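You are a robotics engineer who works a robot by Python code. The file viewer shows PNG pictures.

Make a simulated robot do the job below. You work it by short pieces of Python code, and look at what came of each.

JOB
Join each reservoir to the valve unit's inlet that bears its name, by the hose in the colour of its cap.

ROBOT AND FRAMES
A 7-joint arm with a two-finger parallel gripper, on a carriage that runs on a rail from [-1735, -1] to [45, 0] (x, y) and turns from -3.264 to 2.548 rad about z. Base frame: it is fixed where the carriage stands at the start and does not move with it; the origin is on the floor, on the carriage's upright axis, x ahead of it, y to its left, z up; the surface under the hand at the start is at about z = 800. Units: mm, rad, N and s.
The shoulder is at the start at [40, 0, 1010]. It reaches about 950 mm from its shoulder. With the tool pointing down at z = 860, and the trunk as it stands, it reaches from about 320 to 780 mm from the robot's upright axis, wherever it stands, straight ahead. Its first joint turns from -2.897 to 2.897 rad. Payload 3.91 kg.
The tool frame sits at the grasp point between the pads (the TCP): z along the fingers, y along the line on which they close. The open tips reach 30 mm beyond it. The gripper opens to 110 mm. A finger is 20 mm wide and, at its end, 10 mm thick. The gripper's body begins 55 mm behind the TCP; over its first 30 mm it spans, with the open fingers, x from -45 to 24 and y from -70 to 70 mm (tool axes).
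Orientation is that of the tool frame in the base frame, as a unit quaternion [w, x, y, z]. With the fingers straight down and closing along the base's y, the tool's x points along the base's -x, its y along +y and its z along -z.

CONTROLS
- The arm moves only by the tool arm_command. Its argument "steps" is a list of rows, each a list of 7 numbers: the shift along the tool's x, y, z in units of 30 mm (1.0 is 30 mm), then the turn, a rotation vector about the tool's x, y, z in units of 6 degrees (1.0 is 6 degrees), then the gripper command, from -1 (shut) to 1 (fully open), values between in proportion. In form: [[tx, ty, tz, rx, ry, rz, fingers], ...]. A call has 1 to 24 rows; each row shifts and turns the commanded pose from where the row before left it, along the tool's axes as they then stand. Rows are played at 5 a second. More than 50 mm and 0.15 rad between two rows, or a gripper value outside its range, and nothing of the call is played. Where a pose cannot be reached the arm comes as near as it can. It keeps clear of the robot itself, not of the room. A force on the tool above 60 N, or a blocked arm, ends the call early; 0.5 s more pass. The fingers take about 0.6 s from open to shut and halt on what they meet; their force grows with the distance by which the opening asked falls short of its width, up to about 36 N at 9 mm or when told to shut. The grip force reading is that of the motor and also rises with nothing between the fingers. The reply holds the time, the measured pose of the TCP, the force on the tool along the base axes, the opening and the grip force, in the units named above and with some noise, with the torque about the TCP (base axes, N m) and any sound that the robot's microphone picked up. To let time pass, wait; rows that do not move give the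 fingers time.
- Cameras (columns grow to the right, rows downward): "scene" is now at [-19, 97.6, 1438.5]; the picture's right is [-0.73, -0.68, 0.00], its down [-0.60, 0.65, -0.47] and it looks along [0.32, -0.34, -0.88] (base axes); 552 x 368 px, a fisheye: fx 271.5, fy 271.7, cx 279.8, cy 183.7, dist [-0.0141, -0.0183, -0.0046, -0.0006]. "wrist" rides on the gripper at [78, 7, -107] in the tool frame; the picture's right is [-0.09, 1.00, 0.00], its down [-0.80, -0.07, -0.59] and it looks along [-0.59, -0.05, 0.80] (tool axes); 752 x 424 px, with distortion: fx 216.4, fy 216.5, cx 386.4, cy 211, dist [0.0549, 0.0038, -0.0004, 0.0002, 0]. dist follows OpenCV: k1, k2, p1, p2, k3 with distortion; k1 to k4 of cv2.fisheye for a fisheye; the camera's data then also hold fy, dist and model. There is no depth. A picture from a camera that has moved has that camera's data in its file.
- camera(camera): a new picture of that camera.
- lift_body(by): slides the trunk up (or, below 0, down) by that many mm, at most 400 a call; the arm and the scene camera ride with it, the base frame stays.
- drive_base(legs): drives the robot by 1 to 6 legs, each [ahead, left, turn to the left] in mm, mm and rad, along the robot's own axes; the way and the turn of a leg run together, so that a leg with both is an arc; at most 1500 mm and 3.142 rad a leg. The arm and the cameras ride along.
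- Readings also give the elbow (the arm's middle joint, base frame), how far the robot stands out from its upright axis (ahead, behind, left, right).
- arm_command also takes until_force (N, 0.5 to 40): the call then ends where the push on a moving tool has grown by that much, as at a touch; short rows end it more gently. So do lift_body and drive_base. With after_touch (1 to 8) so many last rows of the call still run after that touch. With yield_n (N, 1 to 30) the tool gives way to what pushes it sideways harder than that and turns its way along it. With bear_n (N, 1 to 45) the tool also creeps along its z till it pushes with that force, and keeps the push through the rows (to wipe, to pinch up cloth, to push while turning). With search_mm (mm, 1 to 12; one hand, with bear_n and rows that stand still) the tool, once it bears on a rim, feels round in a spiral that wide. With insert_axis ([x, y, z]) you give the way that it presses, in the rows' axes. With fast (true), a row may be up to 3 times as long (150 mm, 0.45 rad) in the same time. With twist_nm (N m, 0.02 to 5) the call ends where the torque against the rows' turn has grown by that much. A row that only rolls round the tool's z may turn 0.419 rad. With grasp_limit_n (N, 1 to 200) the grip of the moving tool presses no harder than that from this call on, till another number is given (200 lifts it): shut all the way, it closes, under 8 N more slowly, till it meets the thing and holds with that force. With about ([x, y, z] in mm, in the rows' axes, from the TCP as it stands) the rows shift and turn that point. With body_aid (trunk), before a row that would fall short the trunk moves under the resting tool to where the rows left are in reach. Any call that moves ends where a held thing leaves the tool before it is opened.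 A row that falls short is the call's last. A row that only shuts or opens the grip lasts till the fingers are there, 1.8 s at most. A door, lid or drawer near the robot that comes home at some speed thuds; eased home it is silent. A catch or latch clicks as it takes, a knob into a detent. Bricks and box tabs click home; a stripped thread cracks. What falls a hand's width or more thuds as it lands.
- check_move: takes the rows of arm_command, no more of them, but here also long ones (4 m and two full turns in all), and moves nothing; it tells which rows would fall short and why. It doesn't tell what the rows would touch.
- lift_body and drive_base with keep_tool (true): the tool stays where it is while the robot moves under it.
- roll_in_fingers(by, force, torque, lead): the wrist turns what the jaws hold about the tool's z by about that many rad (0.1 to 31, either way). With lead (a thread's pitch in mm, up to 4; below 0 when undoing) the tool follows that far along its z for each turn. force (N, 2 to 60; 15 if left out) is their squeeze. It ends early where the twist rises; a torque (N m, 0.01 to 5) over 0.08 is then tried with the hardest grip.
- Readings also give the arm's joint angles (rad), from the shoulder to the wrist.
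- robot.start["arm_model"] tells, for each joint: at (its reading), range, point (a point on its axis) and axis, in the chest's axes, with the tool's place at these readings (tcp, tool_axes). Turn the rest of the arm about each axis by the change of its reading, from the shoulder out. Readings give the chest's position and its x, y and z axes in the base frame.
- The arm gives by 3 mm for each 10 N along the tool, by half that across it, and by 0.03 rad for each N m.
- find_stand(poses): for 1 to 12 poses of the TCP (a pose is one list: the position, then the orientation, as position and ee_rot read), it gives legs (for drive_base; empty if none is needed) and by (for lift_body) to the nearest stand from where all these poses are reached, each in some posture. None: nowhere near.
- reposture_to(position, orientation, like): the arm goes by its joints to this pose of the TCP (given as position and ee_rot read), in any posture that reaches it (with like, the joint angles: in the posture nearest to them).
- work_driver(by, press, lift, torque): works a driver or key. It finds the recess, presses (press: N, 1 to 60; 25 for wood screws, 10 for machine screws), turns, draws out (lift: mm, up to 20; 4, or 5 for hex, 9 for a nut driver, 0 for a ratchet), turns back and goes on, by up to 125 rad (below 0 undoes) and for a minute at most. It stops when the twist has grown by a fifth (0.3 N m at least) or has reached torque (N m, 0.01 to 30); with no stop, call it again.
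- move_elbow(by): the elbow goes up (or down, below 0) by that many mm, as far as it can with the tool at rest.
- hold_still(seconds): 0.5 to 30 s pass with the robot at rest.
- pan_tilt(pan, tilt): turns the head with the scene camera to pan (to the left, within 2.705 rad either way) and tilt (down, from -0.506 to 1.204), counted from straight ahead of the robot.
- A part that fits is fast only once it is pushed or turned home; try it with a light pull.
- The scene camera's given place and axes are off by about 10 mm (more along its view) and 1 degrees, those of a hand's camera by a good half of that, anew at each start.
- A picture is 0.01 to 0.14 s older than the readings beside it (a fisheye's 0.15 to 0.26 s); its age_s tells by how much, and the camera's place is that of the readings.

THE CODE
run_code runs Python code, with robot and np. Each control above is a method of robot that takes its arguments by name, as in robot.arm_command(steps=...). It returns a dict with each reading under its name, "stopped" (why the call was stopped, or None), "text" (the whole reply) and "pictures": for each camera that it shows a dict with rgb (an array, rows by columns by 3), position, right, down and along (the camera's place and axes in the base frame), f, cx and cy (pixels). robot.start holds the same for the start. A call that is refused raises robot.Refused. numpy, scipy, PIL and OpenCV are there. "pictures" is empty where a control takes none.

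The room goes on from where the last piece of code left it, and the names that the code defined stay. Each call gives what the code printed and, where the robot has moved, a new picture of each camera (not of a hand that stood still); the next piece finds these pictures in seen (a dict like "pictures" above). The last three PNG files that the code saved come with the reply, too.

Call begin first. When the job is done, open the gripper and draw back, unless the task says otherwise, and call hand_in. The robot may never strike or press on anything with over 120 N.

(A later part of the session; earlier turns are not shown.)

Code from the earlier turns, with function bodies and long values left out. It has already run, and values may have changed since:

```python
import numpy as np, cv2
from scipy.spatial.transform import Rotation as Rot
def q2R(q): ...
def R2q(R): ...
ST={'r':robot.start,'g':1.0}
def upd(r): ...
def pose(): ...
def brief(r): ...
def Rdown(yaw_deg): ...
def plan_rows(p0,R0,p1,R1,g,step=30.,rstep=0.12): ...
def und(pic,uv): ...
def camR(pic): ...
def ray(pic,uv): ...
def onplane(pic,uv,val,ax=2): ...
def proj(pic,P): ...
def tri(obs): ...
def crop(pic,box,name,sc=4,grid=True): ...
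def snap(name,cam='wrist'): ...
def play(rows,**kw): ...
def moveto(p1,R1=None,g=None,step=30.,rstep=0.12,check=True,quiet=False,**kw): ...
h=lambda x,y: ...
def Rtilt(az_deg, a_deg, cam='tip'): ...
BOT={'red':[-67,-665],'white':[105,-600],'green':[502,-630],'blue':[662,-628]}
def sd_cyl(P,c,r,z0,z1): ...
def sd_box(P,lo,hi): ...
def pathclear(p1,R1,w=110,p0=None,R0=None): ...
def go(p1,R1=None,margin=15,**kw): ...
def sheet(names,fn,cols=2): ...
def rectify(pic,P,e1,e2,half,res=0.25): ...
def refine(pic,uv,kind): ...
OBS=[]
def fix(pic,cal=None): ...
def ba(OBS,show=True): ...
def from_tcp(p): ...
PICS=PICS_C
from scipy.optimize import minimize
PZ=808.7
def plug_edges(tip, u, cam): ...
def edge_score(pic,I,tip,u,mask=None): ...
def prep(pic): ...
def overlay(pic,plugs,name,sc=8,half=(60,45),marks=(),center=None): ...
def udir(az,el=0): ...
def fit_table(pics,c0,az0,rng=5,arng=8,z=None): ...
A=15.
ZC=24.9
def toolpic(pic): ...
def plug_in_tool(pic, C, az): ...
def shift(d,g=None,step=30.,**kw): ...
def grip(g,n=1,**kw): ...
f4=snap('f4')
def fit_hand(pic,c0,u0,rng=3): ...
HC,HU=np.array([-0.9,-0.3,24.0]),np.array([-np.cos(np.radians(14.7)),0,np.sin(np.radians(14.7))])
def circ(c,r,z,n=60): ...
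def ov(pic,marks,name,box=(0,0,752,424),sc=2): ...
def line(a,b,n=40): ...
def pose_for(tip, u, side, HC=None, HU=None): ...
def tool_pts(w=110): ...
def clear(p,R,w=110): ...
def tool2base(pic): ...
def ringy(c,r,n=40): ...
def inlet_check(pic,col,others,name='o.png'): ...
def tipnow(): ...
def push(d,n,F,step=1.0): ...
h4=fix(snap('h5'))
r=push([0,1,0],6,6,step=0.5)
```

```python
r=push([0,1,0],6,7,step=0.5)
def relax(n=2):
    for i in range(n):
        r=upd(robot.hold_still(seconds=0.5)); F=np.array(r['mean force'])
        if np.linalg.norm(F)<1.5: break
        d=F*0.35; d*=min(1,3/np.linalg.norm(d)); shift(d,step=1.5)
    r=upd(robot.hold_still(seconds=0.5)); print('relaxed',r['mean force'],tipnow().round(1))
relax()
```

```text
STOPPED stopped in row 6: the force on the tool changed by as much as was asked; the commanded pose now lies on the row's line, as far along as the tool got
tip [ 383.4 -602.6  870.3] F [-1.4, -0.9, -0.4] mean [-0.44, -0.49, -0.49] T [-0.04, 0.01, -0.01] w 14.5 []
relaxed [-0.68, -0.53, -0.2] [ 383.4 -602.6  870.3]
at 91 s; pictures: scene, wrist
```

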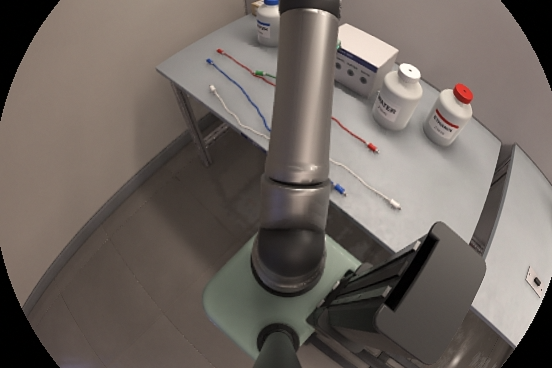

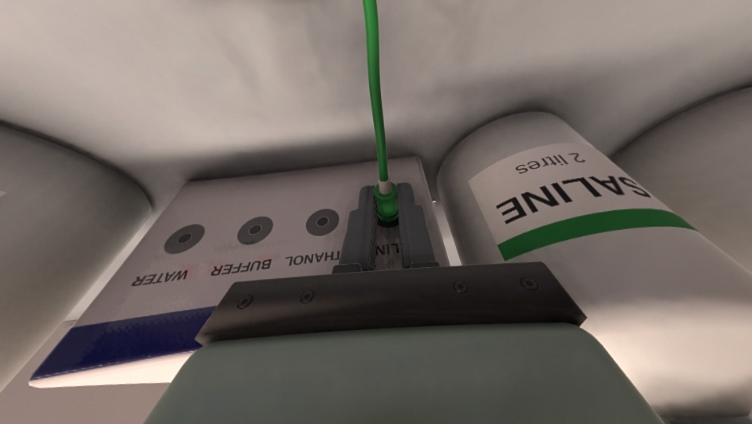

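```python
r=grip(-0.45,2); brief(r)
r=shift([0,12,30],step=8); r=shift([0,40,60],step=15); brief(r)
k1=snap('k1')
r=go([450,-400,1080],Rdown(90),g=0.3)
k2=snap('k2')
crop(k1,(250,100,520,280),'o.png',4); crop(k2,(0,0,752,424),'o2.png',2)
```

```text
t 92.4 pos [382.8, -568.5, 893.1] q [0.105, 0.703, 0.7, -0.075] F [0.0, 0.2, 0.4] T [0.02, -0.02, 0.04] w 30.5 gf 0.0 stop None
  j [0.911, 0.775, -0.134, 1.375, -0.01, 0.757, 0.586] elbow [214.5, -234.2, 1254.0]
   mean force : [-0.64, -0.65, 0.26]
   joints allow a turn about the tool's z of : [2.967, -4.189]
t 95.3 pos [383.7, -515.4, 981.0] q [0.105, 0.703, 0.7, -0.074] F [0.0, -0.5, -0.2] T [0.01, 0.0, 0.01] w 30.5 gf 0.0 stop None
  j [0.834, 0.564, -0.162, 1.485, -0.031, 0.864, 0.634] elbow [193.1, -180.0, 1310.2]
   joints allow a turn about the tool's z of : [2.967, -4.189]
clearance (54.3, 'green', 'finger', np.float64(0.0))
t 96.9 pos [448.4, -399.0, 1080.9] q [0.004, 0.707, 0.708, 0.002] F [0.4, -0.5, -0.3] T [0.02, -0.02, 0.02] w 71.1 gf 0.0 stop None
  j [0.703, 0.483, -0.106, 1.307, 0.054, 1.346, 0.761] elbow [198.2, -138.8, 1326.1]
   joints allow a turn about the tool's z of : [2.443, -4.363]
  err [-1.6  1.   0.9] [-0.16 -0.49  0.08]
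at 97 s; pictures: scene, wrist, o.png, o2.png
```

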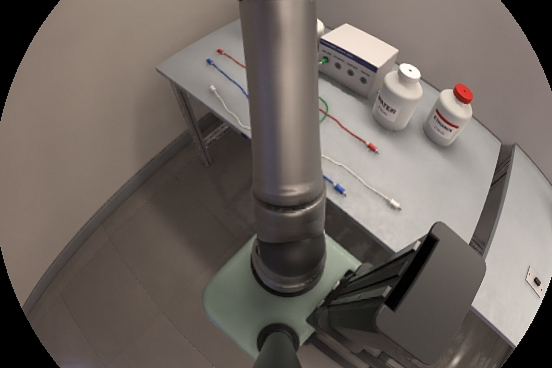

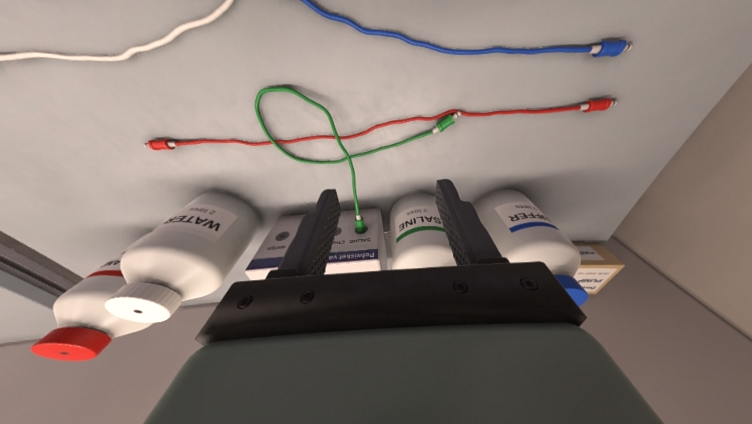

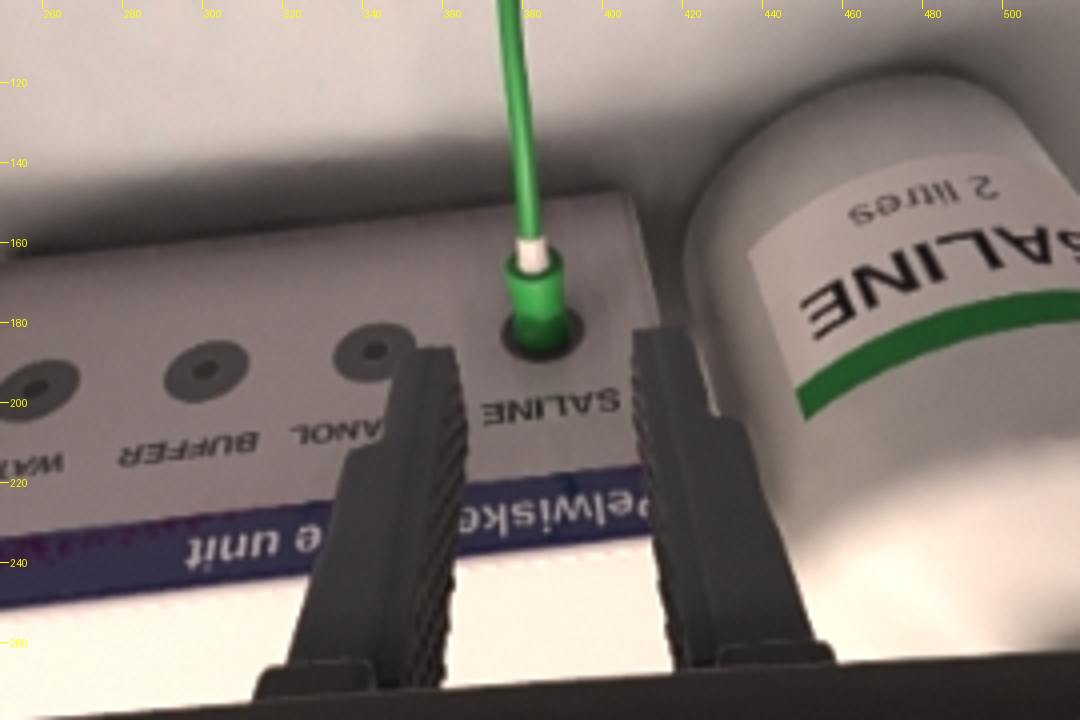

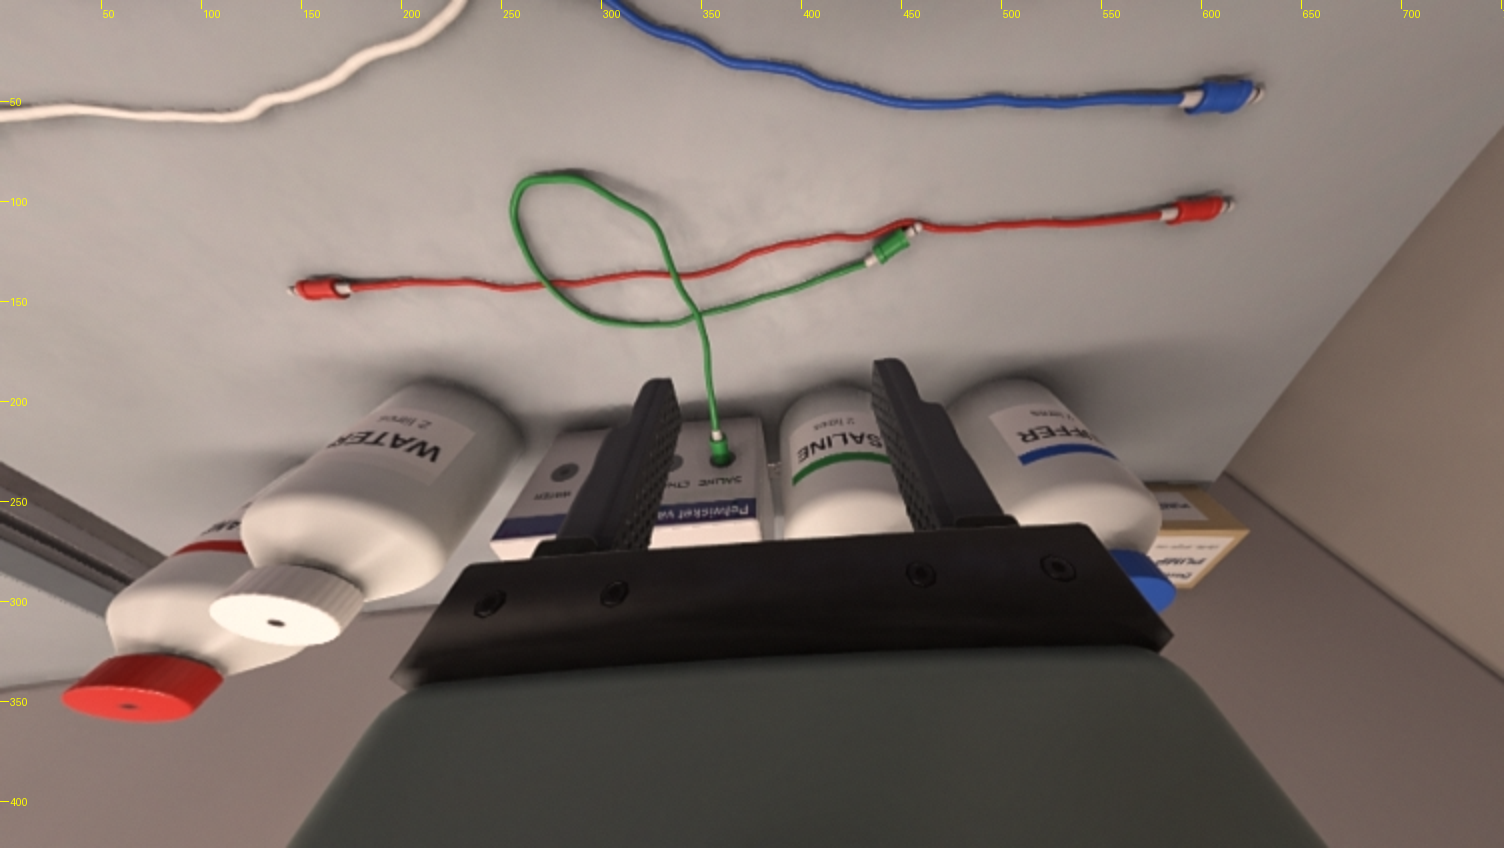

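```python
K2=fix(k2); P=onplane(K2,[(459,114),(433,130.5)],PZ); print(P); d=P[0]-P[1]; az=np.degrees(np.arctan2(d[1],d[0])); c0=P[0]-28*udir(az); print(az,c0)
r=go(c0+[0,0,75],Rdown(az+90),g=0.4)
m1=fix(snap('m1'))
Rg=Rtilt(az,A,'hose'); r=go(c0-ZC*Rg[:,2]+[0,0,30],Rg,g=-0.3)
m2=fix(snap('m2'))
def fit_free(pics,C,az):
    Is=[prep(p) for p in pics]
    def f(x):
        u=udir(x[3],x[4]);return -sum(edge_score(p,I,x[:3]+28*u,u) for p,I in zip(pics,Is))
    o=min((minimize(f,g,method='Nelder-Mead',options=dict(initial_simplex=g+np.vstack([np.zeros(5),np.diag([.6,.6,.6,2,2])]),xatol=.03,fatol=1e-3)) for g in [np.r_[C+[0,0,dz],az,el] for dz,el in((0,0),(1,3),(2,6),(1,-3))]),key=lambda o:o.fun)
    return o.x[:3],o.x[3],o.x[4],o.fun
Ca,aa,sa=fit_table([m1],c0,az,6,12); Cb,ab,sb=fit_table([m2],Ca,aa,4,8); print(Ca,aa,sa,Cb,ab,sb)
print(fit_free([m1,m2],Cb,ab))
overlay(m1,[(Ca+28*udir(aa),udir(aa))],'o.png'); overlay(m2,[(Cb+28*udir(ab),udir(ab))],'o2.png')
```

```text
[[ 569.44049224 -413.44475981  808.7       ]
 [ 528.64848217 -434.90925332  808.7       ]]
27.753056800202163 [ 544.66153398 -426.48328838  808.7       ]
clearance (53.4, 'table', 'finger', np.float64(1.0))
t 98.9 pos [543.2, -427.4, 883.6] q [-0.001, 0.517, 0.856, -0.003] F [-0.3, -0.1, -0.4] T [0.04, -0.02, -0.03] w 77.4 gf 0.1 stop None
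  j [0.712, 0.904, 0.021, 1.124, -0.026, 1.115, 0.401] elbow [283.4, -209.8, 1214.0]
   joints allow a turn about the tool's z of : [2.967, -3.84]
  err [-1.5 -0.9 -0.1] [-0.24  0.28 -0.01]
clearance (30.9, 'table', 'finger', np.float64(1.0))
t 102.2 pos [539.4, -430.2, 862.8] q [0.128, -0.238, 0.962, 0.035] F [-0.1, 0.3, 0.2] T [-0.01, -0.01, -0.02] w 38.0 gf 0.0 stop None
  j [1.068, 0.941, 0.504, 1.25, -0.18, 0.942, -1.155] elbow [215.0, -276.0, 1206.8]
   joints allow a turn about the tool's z of : [4.712, -2.269]
  err [ 0.4 -0.7  0. ] [ 0.44 -0.05  0.09]
[ 547.1167271 -423.7596715  808.7      ] 31.44567891150174 -5.918470859527588 [ 546.6344254  -424.83095983  808.7       ] 31.719455895733887 -5.399641036987305
(array([ 547.62788355, -424.36563886,  807.23738334]), np.float64(31.881720244527706), np.float64(0.4544030112375298), np.float64(-11.441203117370605))
at 102 s; pictures: scene, wrist, o.png, o2.png
```

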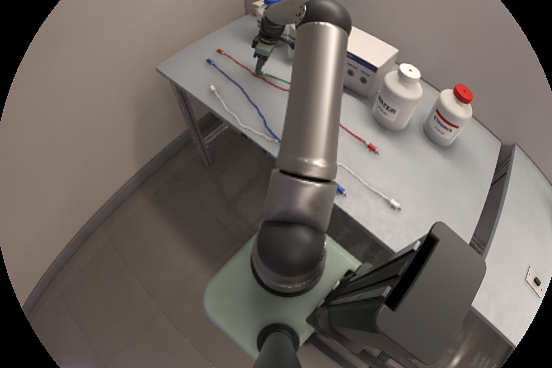

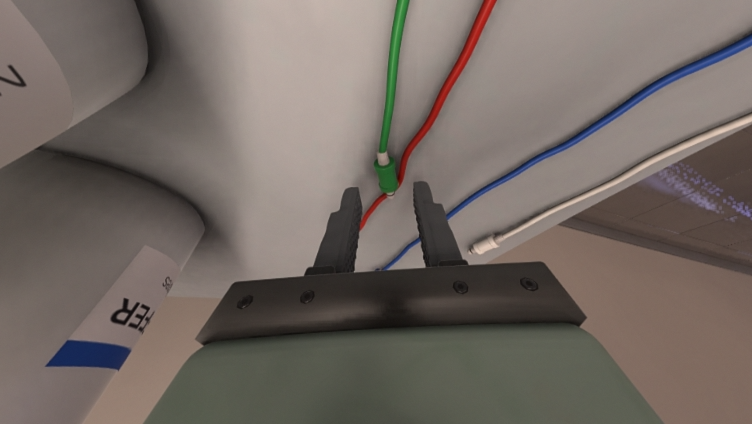

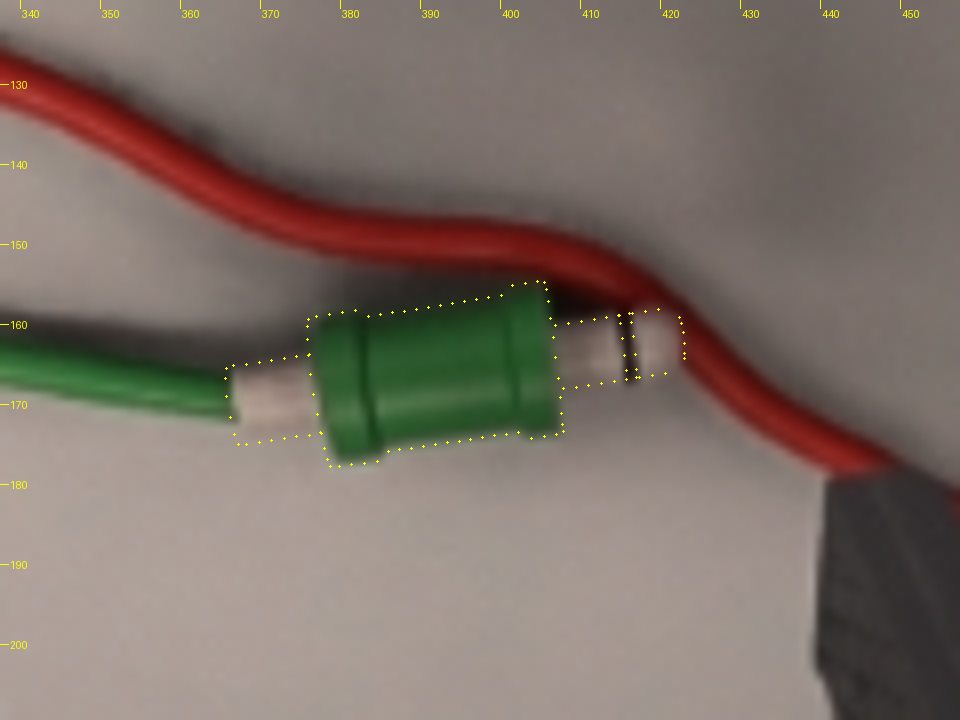

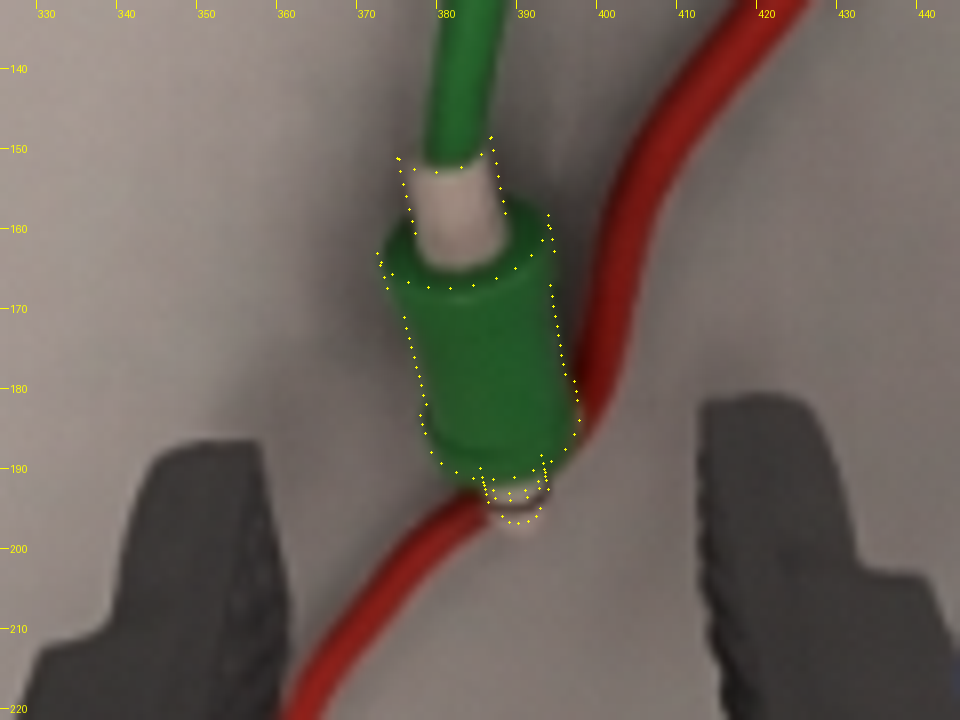

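```python
P=onplane(m1,[(338,165),(347,166.6),(358,168.4)],806.5); print(P)
print(onplane(m2,[(384,139),(386,125)],806.5), onplane(m1,[(347,133),(358,139.5)],803.3))
d=P[2]-P[0]; azh=np.degrees(np.arctan2(d[1],d[0])); print(azh)
Rh=Rtilt(azh,0,'hose')
r=go([P[1][0],P[1][1],850],Rh,g=-0.73,margin=10,step=10)
m3=fix(snap('m3')); o,M=tool2base(m3); print(o)
ov(m3,[line([P[1][0],P[1][1],806.5],[P[1][0],P[1][1],806.6],2),np.array([o+M@[x,y,o[2]-803] for x in np.linspace(-10,10,10) for y in(-17.5,-7.5,7.5,17.5)])],'o.png',(320,120,460,240),7)
```

```text
[[ 502.37247358 -441.60551009  806.5       ]
 [ 510.27692911 -440.0164921   806.5       ]
 [ 520.0274086  -437.90993826  806.5       ]]
[[ 520.16297201 -437.15735686  806.5       ]
 [ 509.89583466 -439.90758674  806.5       ]] [[ 501.99138504 -412.36659756  803.3       ]
 [ 512.09888985 -413.99340408  803.3       ]]
11.822585434812781
clearance (19.7, 'table', 'finger', np.float64(1.0))
t 103.4 pos [510.1, -439.7, 849.0] q [-0.001, -0.103, 0.995, -0.003] F [-0.1, 1.1, -0.2] T [-0.01, 0.01, -0.01] w 15.0 gf 0.1 stop None
  j [0.908, 0.911, 0.281, 1.248, -0.267, 1.016, -0.796] elbow [249.1, -247.9, 1215.0]
   joints allow a turn about the tool's z of : [4.363, -2.618]
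  err [-0.2  0.3 -1. ] [-0.35  0.08 -0.  ]
[ 510.34351431 -437.82278368  849.96088626]
at 103 s; pictures: scene, wrist, o.png
```

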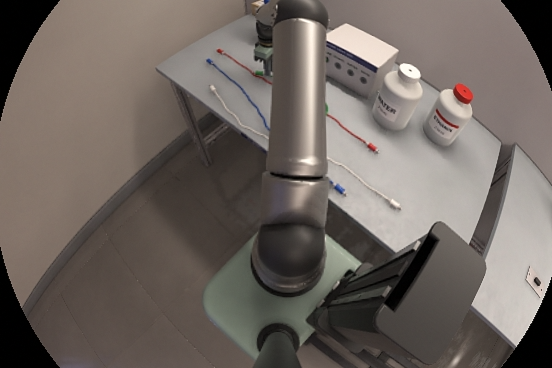

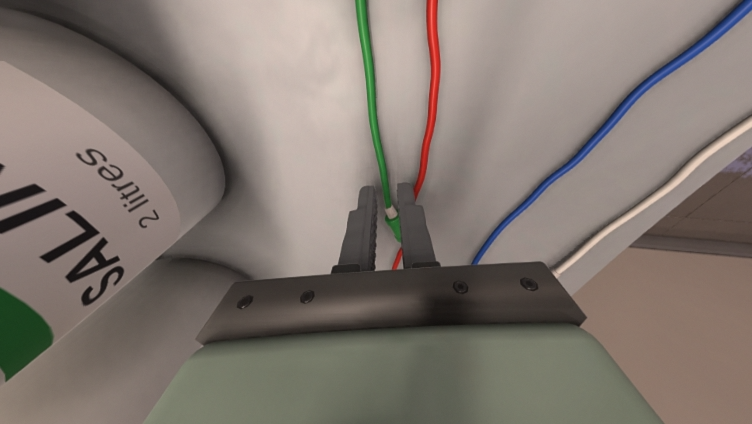

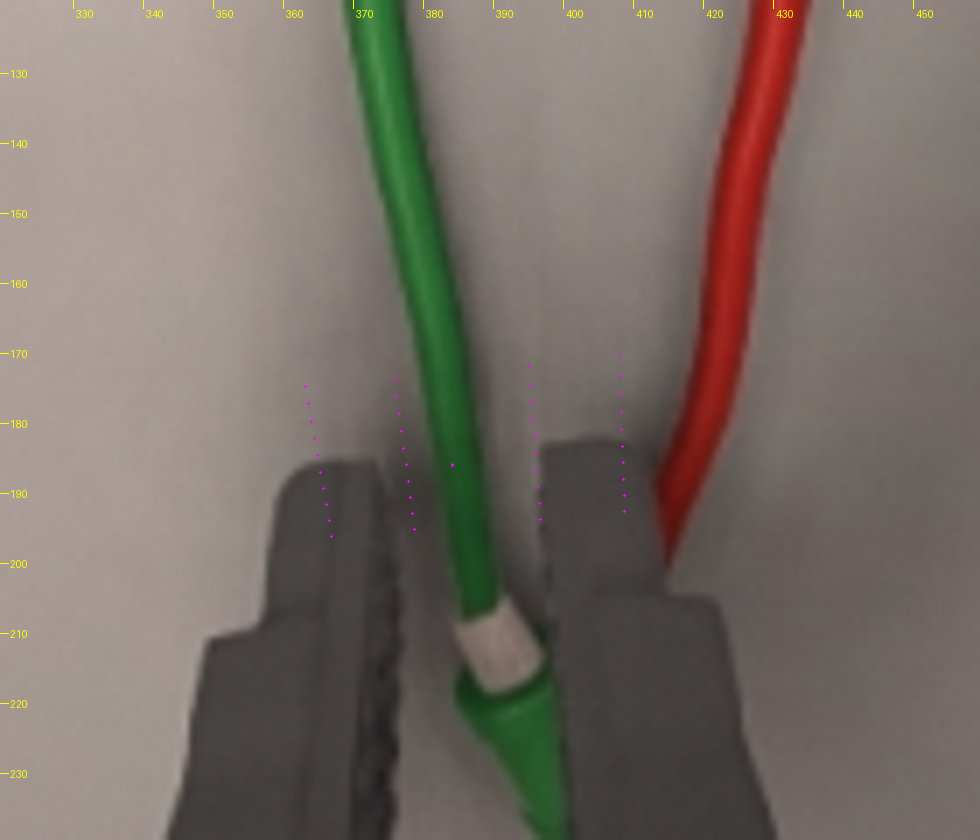

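```python
r=shift([0.3,-1.8,-13],step=6); r=shift([0,0,-4.5],step=1,until_force=2.5); brief(r)
r=grip(-1,3,grasp_limit_n=10); brief(r)
p,R=pose()
r=go(p+[-5,-12,3],Rtilt(azh-3,0,'hose'),step=4,margin=-1,quiet=True)
r=go(p+[0,-38,1],Rtilt(azh-15,0,'hose'),step=4,rstep=0.03,margin=-1)
r=grip(-0.7,2,grasp_limit_n=200); r=shift([0,0,35],step=8)
m4=fix(snap('m4'))
```

```text
t 106.0 pos [511.7, -440.6, 832.0] q [0.0, -0.102, 0.995, -0.002] F [0.5, -0.8, 0.0] T [0.02, 0.0, 0.0] w 15.0 gf 0.0 stop None
  j [0.908, 0.939, 0.276, 1.244, -0.271, 0.991, -0.796] elbow [251.0, -250.6, 1202.6]
   joints allow a turn about the tool's z of : [4.363, -2.618]
t 107.4 pos [511.6, -440.6, 832.0] q [0.0, -0.102, 0.995, -0.002] F [-0.3, -0.1, 1.0] T [-0.01, 0.0, 0.01] w 6.5 gf 22.3 stop None
  j [0.908, 0.939, 0.276, 1.244, -0.271, 0.99, -0.796] elbow [251.0, -250.6, 1202.6]
   mean force : [0.07, -0.06, 0.11]
   joints allow a turn about the tool's z of : [4.363, -2.618]
clearance (2.7, 'table', 'finger', np.float64(0.97))
t 110.5 pos [513.4, -478.6, 834.2] q [0.0, 0.028, 1.0, 0.003] F [-0.4, -0.4, -0.3] T [0.01, 0.03, 0.01] w 6.5 gf 22.2 stop None
  j [0.902, 1.012, 0.222, 1.077, -0.208, 1.075, -0.628] elbow [256.4, -264.5, 1179.4]
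   joints allow a turn about the tool's z of : [4.014, -2.618]
  err [1.8 0.  1.2] [ 0.34 -0.01 -0.03]
at 113 s; pictures: scene, wrist
```

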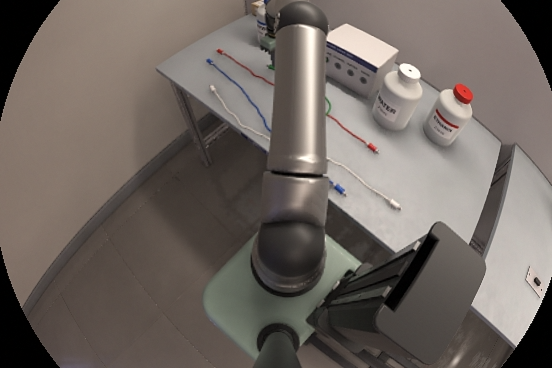

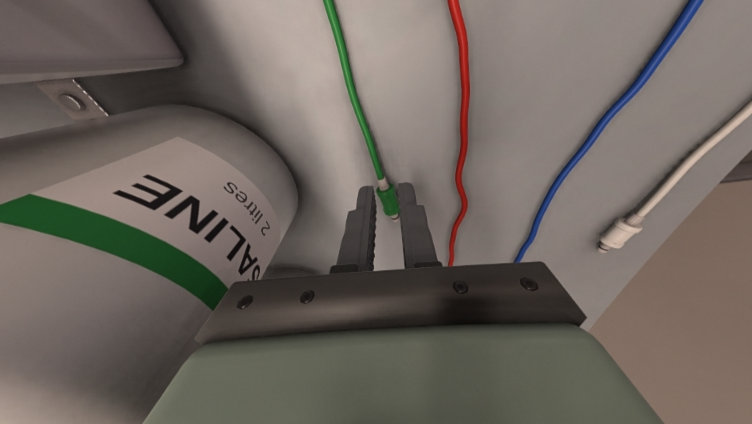

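```python
def rough(pic,tip_uv,fer_uv):
    P=onplane(pic,[tip_uv,fer_uv],PZ); d=P[0]-P[1]; az=np.degrees(np.arctan2(d[1],d[0])); print('len',np.linalg.norm(d).round(1)); return P[1]+22.6*udir(az),az
def hover(C,az,name,h=22,g=-0.35,rng=4,arng=8,**kw):
    Rg=Rtilt(az,A,'hose'); r=go(C-ZC*Rg[:,2]+[0,0,h],Rg,g=g,margin=8,**kw)
    m=fix(snap(name)); C,az,sc=fit_table([m],C,az,rng,arng); print('plug',C.round(1),round(az,1),round(sc,2))
    overlay(m,[(C+28*udir(az),udir(az))],'o.png',half=(60,45)); return m,C,az
C,az=rough(m4,(395,217),(382,178)); C,az,_=fit_table([m4],C,az,4,8); print(C,az)
m5,C,az=hover(C,az,'m5',step=12)
CAP={'red':np.array([-72.3,-662.4,1012.]),'white':np.array([93.7,-575.7,1012.]),'green':np.array([501.2,-623.1,1012.])}
CAP['blue']=onplane(fix(PICS['d1']),[o[2] for o in OBS if o[0]=='d1' and o[1]=='blue'][0],1012)[0]; print(CAP['blue'], onplane(fix(PICS['a2']),[o[2] for o in OBS if o[0]=='a2' and o[1]=='blue'][0],1012)[0], onplane(fix(PICS['d1']),[o[2] for o in OBS if o[0]=='d1' and o[1]=='green'][0],1012)[0])
BOT['blue']=list(CAP['blue'][:2])
def check_path(WP,n=24):
    p,R=pose(); rows=[]; k=n//len(WP)
    for p1,R1 in WP:
        rows+=plan_rows(p,R,p1,R1,ST['g'],np.linalg.norm(np.array(p1)-p)/k+1e-3,Rot.from_matrix(R.T@R1).magnitude()/k+1e-4); p,R=np.array(p1,float),R1
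    return robot.check_move(steps=rows)['text']
for phi in(60,75,90,110):
    WP=[([530,-450,960],Rtilt(az+20,5,'hose')),pose_for([510,-520,1030],udir(phi-20,-45),[0,0,1]),pose_for(CAP['green']+[0,0,40],[0,0,-1],udir(phi)),pose_for(CAP['green']+[0,0,-18],[0,0,-1],udir(phi))]
    print(phi,check_path(WP))
```

```text
len 44.6
[ 535.05611591 -480.50976779  808.7       ] 8.511207158031706
clearance (19.6, 'green', 'body', np.float64(1.0))
t 113.6 pos [527.7, -481.9, 855.3] q [0.129, -0.073, 0.989, 0.011] F [-0.1, 0.1, 0.8] T [0.0, 0.0, 0.01] w 35.4 gf 0.1 stop None
  j [1.066, 0.969, 0.419, 1.183, -0.155, 0.894, -0.904] elbow [214.0, -282.5, 1194.7]
   joints allow a turn about the tool's z of : [4.538, -2.443]
  err [-1.  -0.4  0.5] [ 0.15  0.15 -0.05]
plug [ 535.  -480.7  808.7] 8.8 -5.5
[ 677.18964457 -631.76943725 1012.        ] [ 678.84344691 -633.70071079 1012.        ] [ 501.61909234 -621.98760999 1012.        ]
60 would fall short: row 12 (row 12: the arm is stretched; short by 9.0 mm and 0.035 rad; another posture of the arm reaches the last pose; with body_aid the robot looks for a place from which the rows are in reach)
75 every row is in reach
90 every row is in reach
110 every row is in reach
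at 114 s; pictures: scene, wrist, o.png
```

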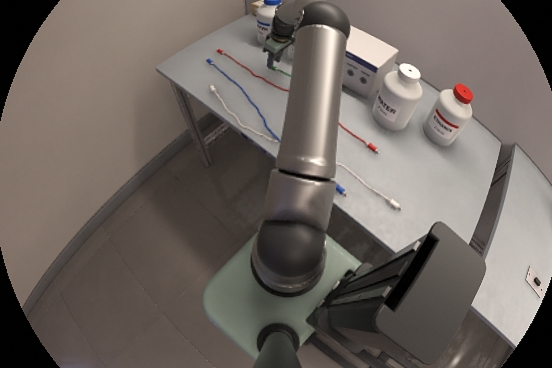

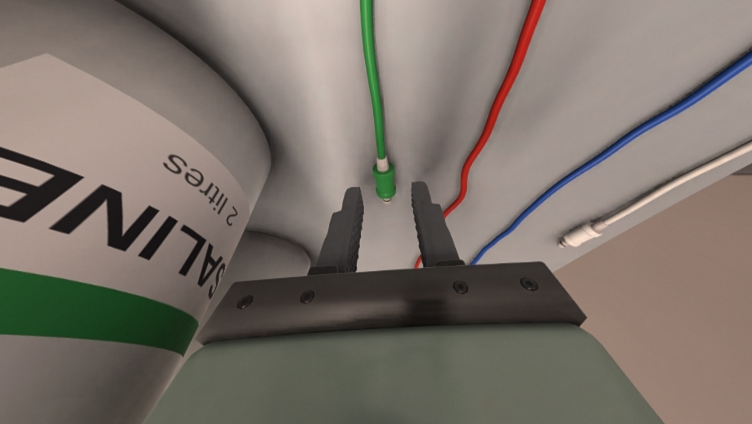

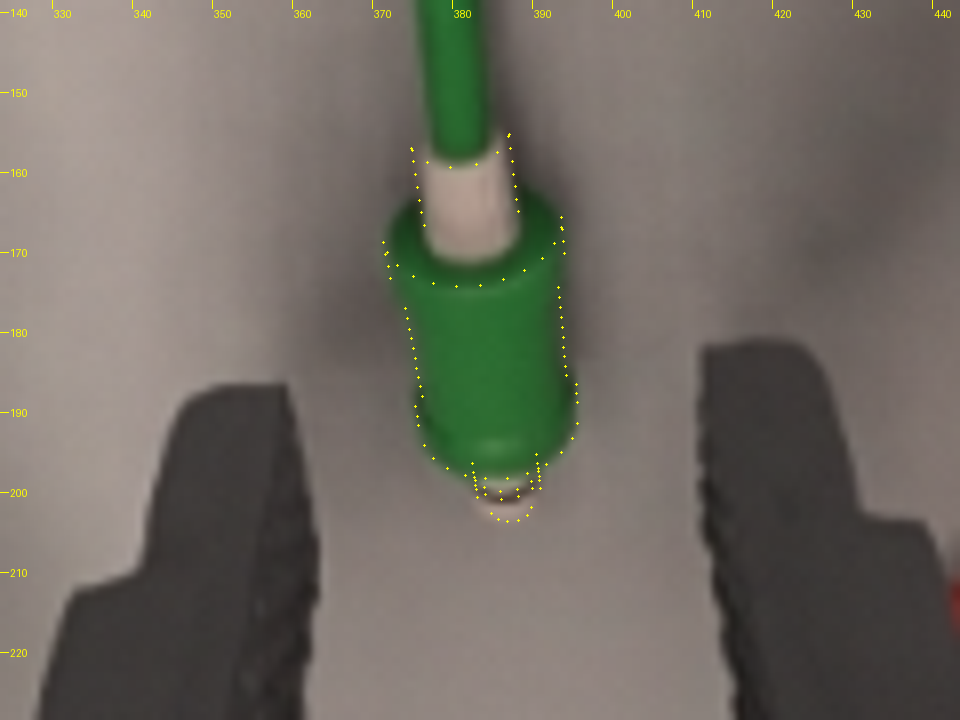

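```python
def descend(m,C,az,name):
    ct,ut=plug_in_tool(m,C,az); p,R=pose(); d=R@(ct-np.array([-0.5,0,ZC]))
    r=shift([d[0],d[1],d[2]+5],step=8); r=shift([0,0,-9],step=1.0,until_force=2.5)
    print(r['position'],r['wrist_force'])
    m=fix(snap(name)); C,az,sc=fit_table([m],C,az,2.5,4); ct,ut=plug_in_tool(m,C,az); print('plug',C.round(1),round(az,1),'in tool',ct.round(1),ut.round(3))
    return ct,ut
def take(ct,ut,name,lift=30):
    global HC,HU
    r=grip(-0.62,grasp_limit_n=200); r=grip(-1,2); print('w',r['grip_width'],r['grasp_force'],r['wrist_force'])
    r=shift([0,0,lift],step=10); f=snap(name)
    u0=np.array([ut[0],0,ut[2]]);u0/=np.linalg.norm(u0);c0=np.array([ct[0],-0.3,ct[2]])
    c,u=fit_hand(f,c0,u0)
    HU=u0; HC=c0+u0*((c-c0)@u0); print('HC',HC.round(1),'w',r['grip_width'])
    overlay(toolpic(f),[(HC+28*HU,HU)],'o.png',half=(50,40))
ct,ut=descend(m5,C,az,'m6')
assert abs(ct[0]+0.5)<1.6 and abs(ct[1])<2.5 and abs(ct[2]-24.3)<1.8
take(ct,ut,'m7')
```

```text
STOPPED stopped in row 9: the force on the tool changed by as much as was asked; the commanded pose now lies on the row's line, as far along as the tool got
[529.7, -482.8, 830.8] [-0.6, 0.6, 0.6]
plug [ 534.9 -480.4  808.7] 8.6 in tool [ 0.5  0.2 23.6] [-0.966  0.003  0.26 ]
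w 15.1 36.1 [0.1, -0.2, -0.4]
in hand [-2.2 -0.3 24.4] tilt 20.6 yaw -0.1 tip [-28.4  -0.3  34.2] score -4.99
HC [-2.2 -0.3 24.4] w 15.1
at 119 s; pictures: scene, wrist, o.png
```

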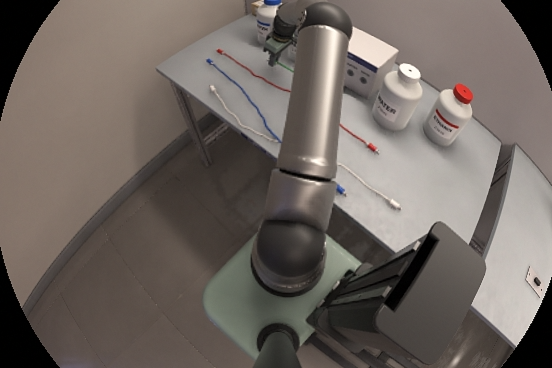

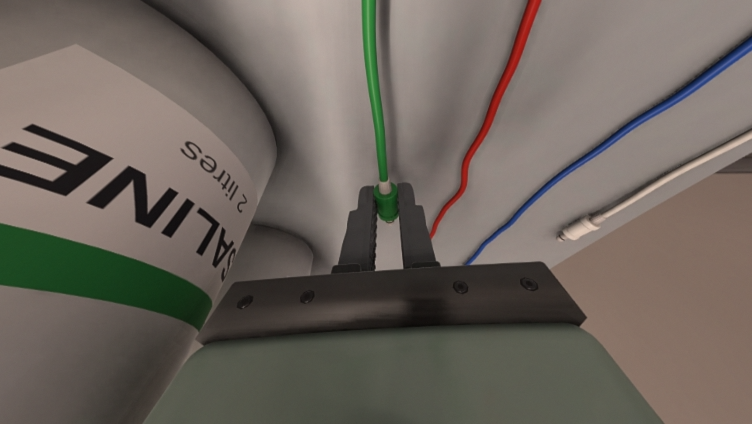

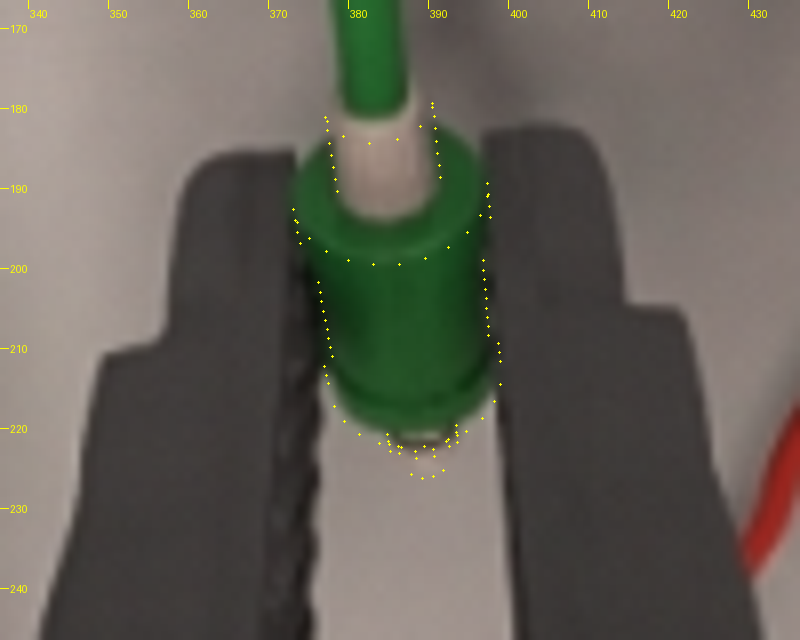

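```python
HC0=np.array([-0.9,-0.3,24.0]);HU0=np.array([-np.cos(np.radians(14.8)),0,np.sin(np.radians(14.8))])
def fit_axial(pic):
    tp=toolpic(pic);I=prep(pic);T=np.arange(-4,4.01,.2);S=[edge_score(tp,I,HC0+(28+t)*HU0,HU0) for t in T];t=T[int(np.argmax(S))];print('axial',round(t,1),round(max(S),2));return HC0+t*HU0
def take(name,lift=30):
    global HC,HU
    r=grip(-0.62,grasp_limit_n=200); r=grip(-1,2); print('w',r['grip_width'],r['grasp_force'],r['wrist_force'])
    r=shift([0,0,lift],step=10); f=snap(name)
    HU=HU0; HC=fit_axial(f); print('HC',HC.round(1),'w',r['grip_width'])
    overlay(toolpic(f),[(HC+28*HU,HU)],'o.png',half=(50,40))
fit_axial(f4); HU=HU0; HC=fit_axial(PICS['m7'])
r=go([510,-450,950],Rtilt(30,5,'hose'),step=12,rstep=0.06)
p,R=pose_for([500,-500,1000],udir(55,-45),[0,0,1]); r=go(p,R,step=12,rstep=0.06)
gs=snap('gs','scene'); crop(gs,(200,0,420,160),'s.png',4)
```

```text
axial -0.2 5.04
axial 0.8 4.91
clearance (17.4, 'green', 'body', np.float64(0.0))
t 121.2 pos [508.3, -449.7, 948.8] q [0.044, -0.257, 0.965, 0.011] F [0.9, 0.5, -1.1] T [0.05, -0.02, 0.03] w 15.0 gf 36.0 stop None
  j [1.03, 0.824, 0.443, 1.162, -0.253, 1.187, -1.148] elbow [209.3, -255.5, 1242.2]
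   joints allow a turn about the tool's z of : [4.712, -2.094]
  err [-1.7  0.3 -1.2] [ 0.03 -0.21 -0.18]
clearance (54.5, 'green', 'finger', np.float64(0.7))
t 124.1 pos [496.0, -506.7, 1043.0] q [-0.234, -0.448, 0.854, -0.122] F [0.0, 0.3, -0.8] T [0.0, -0.02, -0.02] w 15.0 gf 35.8 stop None
  j [0.796, 0.834, 0.25, 0.906, -0.723, 1.445, -1.487] elbow [262.7, -211.9, 1235.7]
   joints allow a turn about the tool's z of : [4.887, -1.571]
  err [1.4 0.6 1.4] [-0.29  0.29  0.34]
at 124 s; pictures: scene, wrist, s.png
```

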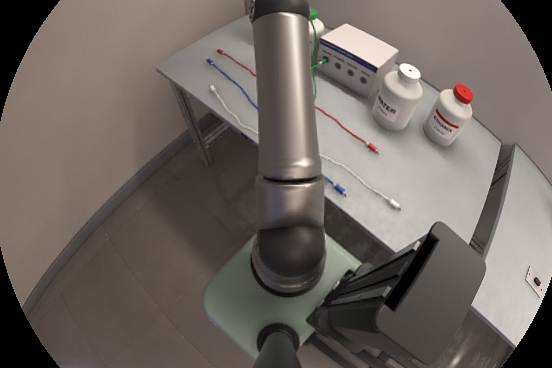

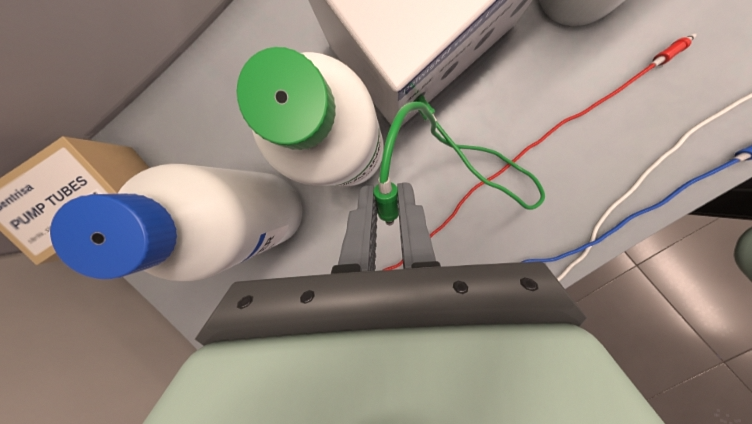

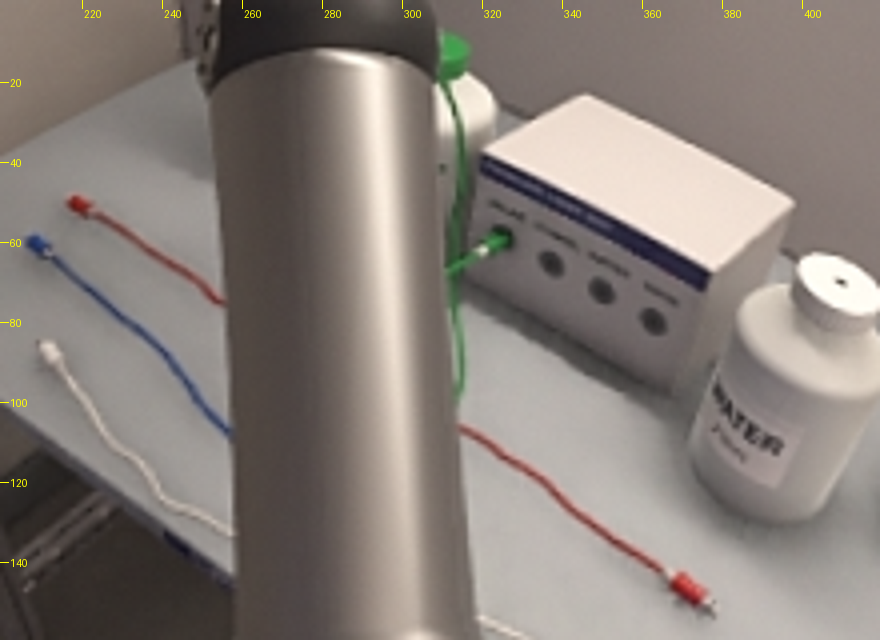

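```python
n1=fix(snap('n1'))
for k,uv in(('green',(281,97)),('blue',(97,238))):
    u,c,vis=refine(n1,uv,'cap'); OBS.append(('n1',k,u)); print(k,onplane(n1,u,1012).round(1),c.round(1))
PHI=80
p,R=pose_for(CAP['green']+[0,50,35],udir(PHI,-75),udir(PHI)); r=go(p,R,step=10,rstep=0.06)
p,R=pose_for(CAP['green']+[0,0,25],[0,0,-1],udir(PHI)); r=go(p,R,step=8,rstep=0.05)
def cap_check(name,col,fn='o.png',meas=True):
    pic=fix(snap(name)); o,M=tool2base(pic); tip=o+M@(HC+28*HU); Q=CAP[col]
    if meas:
        u,c,vis=refine(pic,proj(pic,CAP[col])[0],'cap'); Q=onplane(pic,u,CAP[col][2])[0]; print('socket',Q.round(1),'r',round(c[2],1))
    e=tip-Q; print('tip - socket',e.round(1),'axis',(M@HU).round(3))
    overlay(pic,[(tip,M@HU)],fn,sc=7,half=(70,55),marks=[circ(Q,4.2,Q[2],30),circ(Q,30.5,Q[2],90)],center=(388,220)); return e
e=cap_check('n2','green')
```

```text
green [[ 501.6 -621.9 1012. ]] [-0.2 -0.3  4. ]
blue [[ 677.4 -632.2 1012. ]] [-0.3  0.2  4.1]
clearance (44.0, 'green', 'finger', np.float64(0.63))
t 127.1 pos [502.0, -560.5, 1085.3] q [-0.382, -0.556, 0.665, -0.321] F [-1.1, 0.3, -0.1] T [0.01, -0.05, -0.03] w 15.0 gf 35.6 stop None
  j [0.726, 0.705, 0.106, 1.21, -1.222, 1.026, -1.47] elbow [246.3, -176.6, 1275.0]
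   joints allow a turn about the tool's z of : [5.585, -1.571]
  err [-1.1 -0.2 -2.2] [ 0.32 -0.18 -0.13]
clearance (43.0, 'green', 'finger', np.float64(1.0))
t 128.8 pos [504.7, -601.5, 1073.1] q [-0.468, -0.507, 0.608, -0.392] F [0.4, 0.0, -1.1] T [0.0, -0.08, -0.01] w 15.0 gf 35.5 stop None
  j [0.651, 0.815, -0.054, 1.19, -1.497, 0.991, -1.215] elbow [281.5, -186.2, 1240.4]
   joints allow a turn about the tool's z of : [4.189, -1.745]
  err [-0.2 -1.1  0.3] [-0.1  -0.11 -0.26]
socket [ 499.8 -622.4 1012. ] r 4.0
tip - socket [-0.2 -1.4 24.5] axis [ 0.001 -0.003 -1.   ]
at 129 s; pictures: scene, wrist, o.png
```

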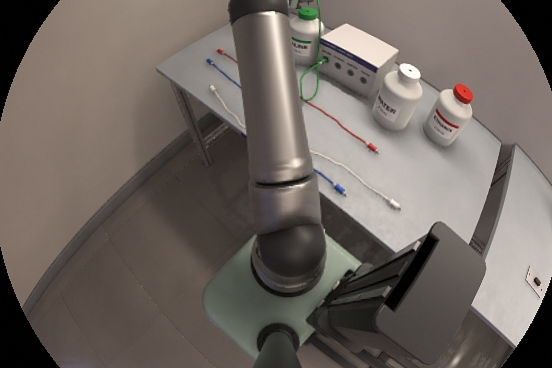

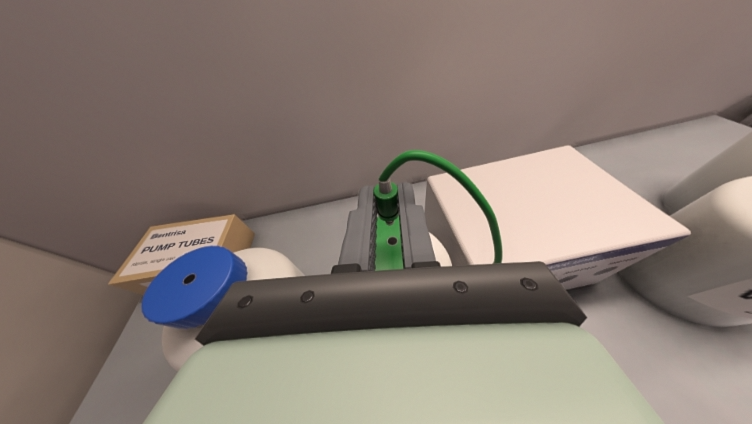

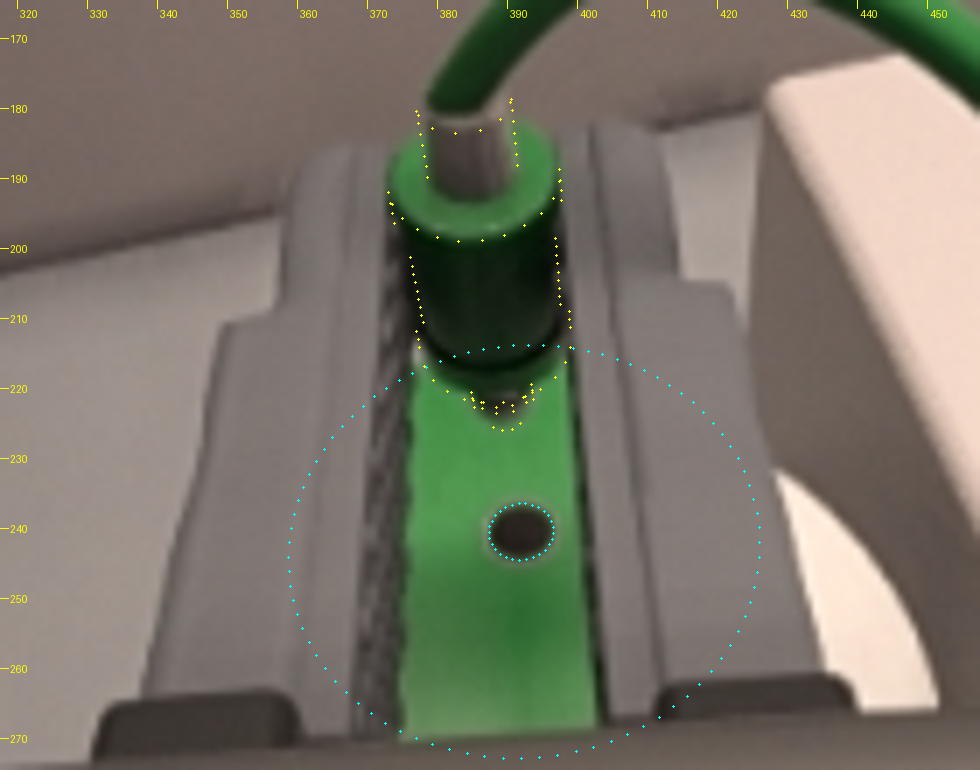

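```python
HC=HC0.copy()
r=shift([-e[0],-e[1],-(e[2]+0.8-9)],step=4); print(r['position'],r['wrist_force'])
e=cap_check('n3','green')
```

```text
[504.6, -599.0, 1056.7] [0.5, 0.4, -0.1]
socket [ 500.1 -620.9 1012. ] r 3.9
tip - socket [-1.1 -1.1  8.6] axis [ 0.001 -0.002 -1.   ]
at 130 s; pictures: scene, wrist, o.png
```

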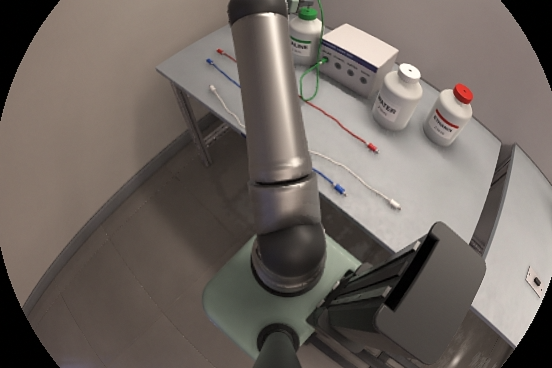

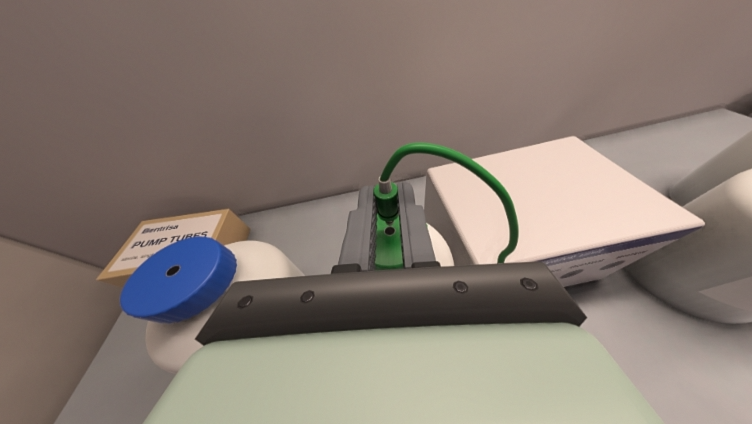

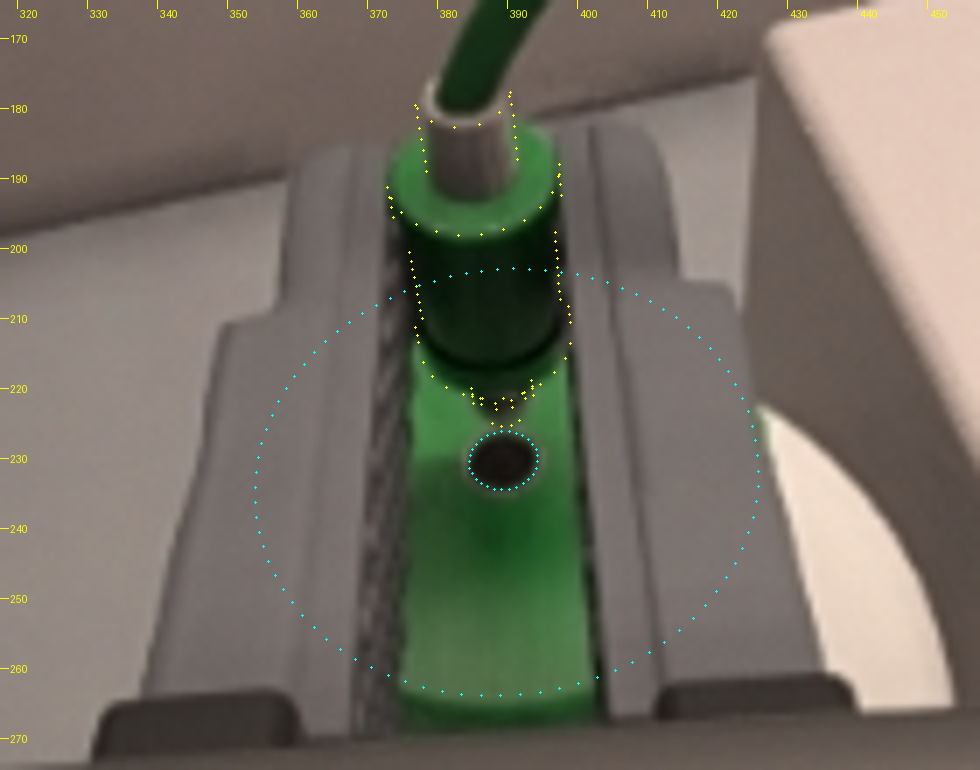

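```python
r=shift([1.0,1.1,-5],step=2); print(r['position'],r['wrist_force'])
e=cap_check('n4','green')
```

```text
[505.3, -599.0, 1052.1] [0.0, 0.3, 0.6]
socket [ 501.3 -623.1 1012. ] r 4.1
tip - socket [0.5 1.7 5.6] axis [ 0.001 -0.003 -1.   ]
at 131 s; pictures: scene, wrist, o.png
```

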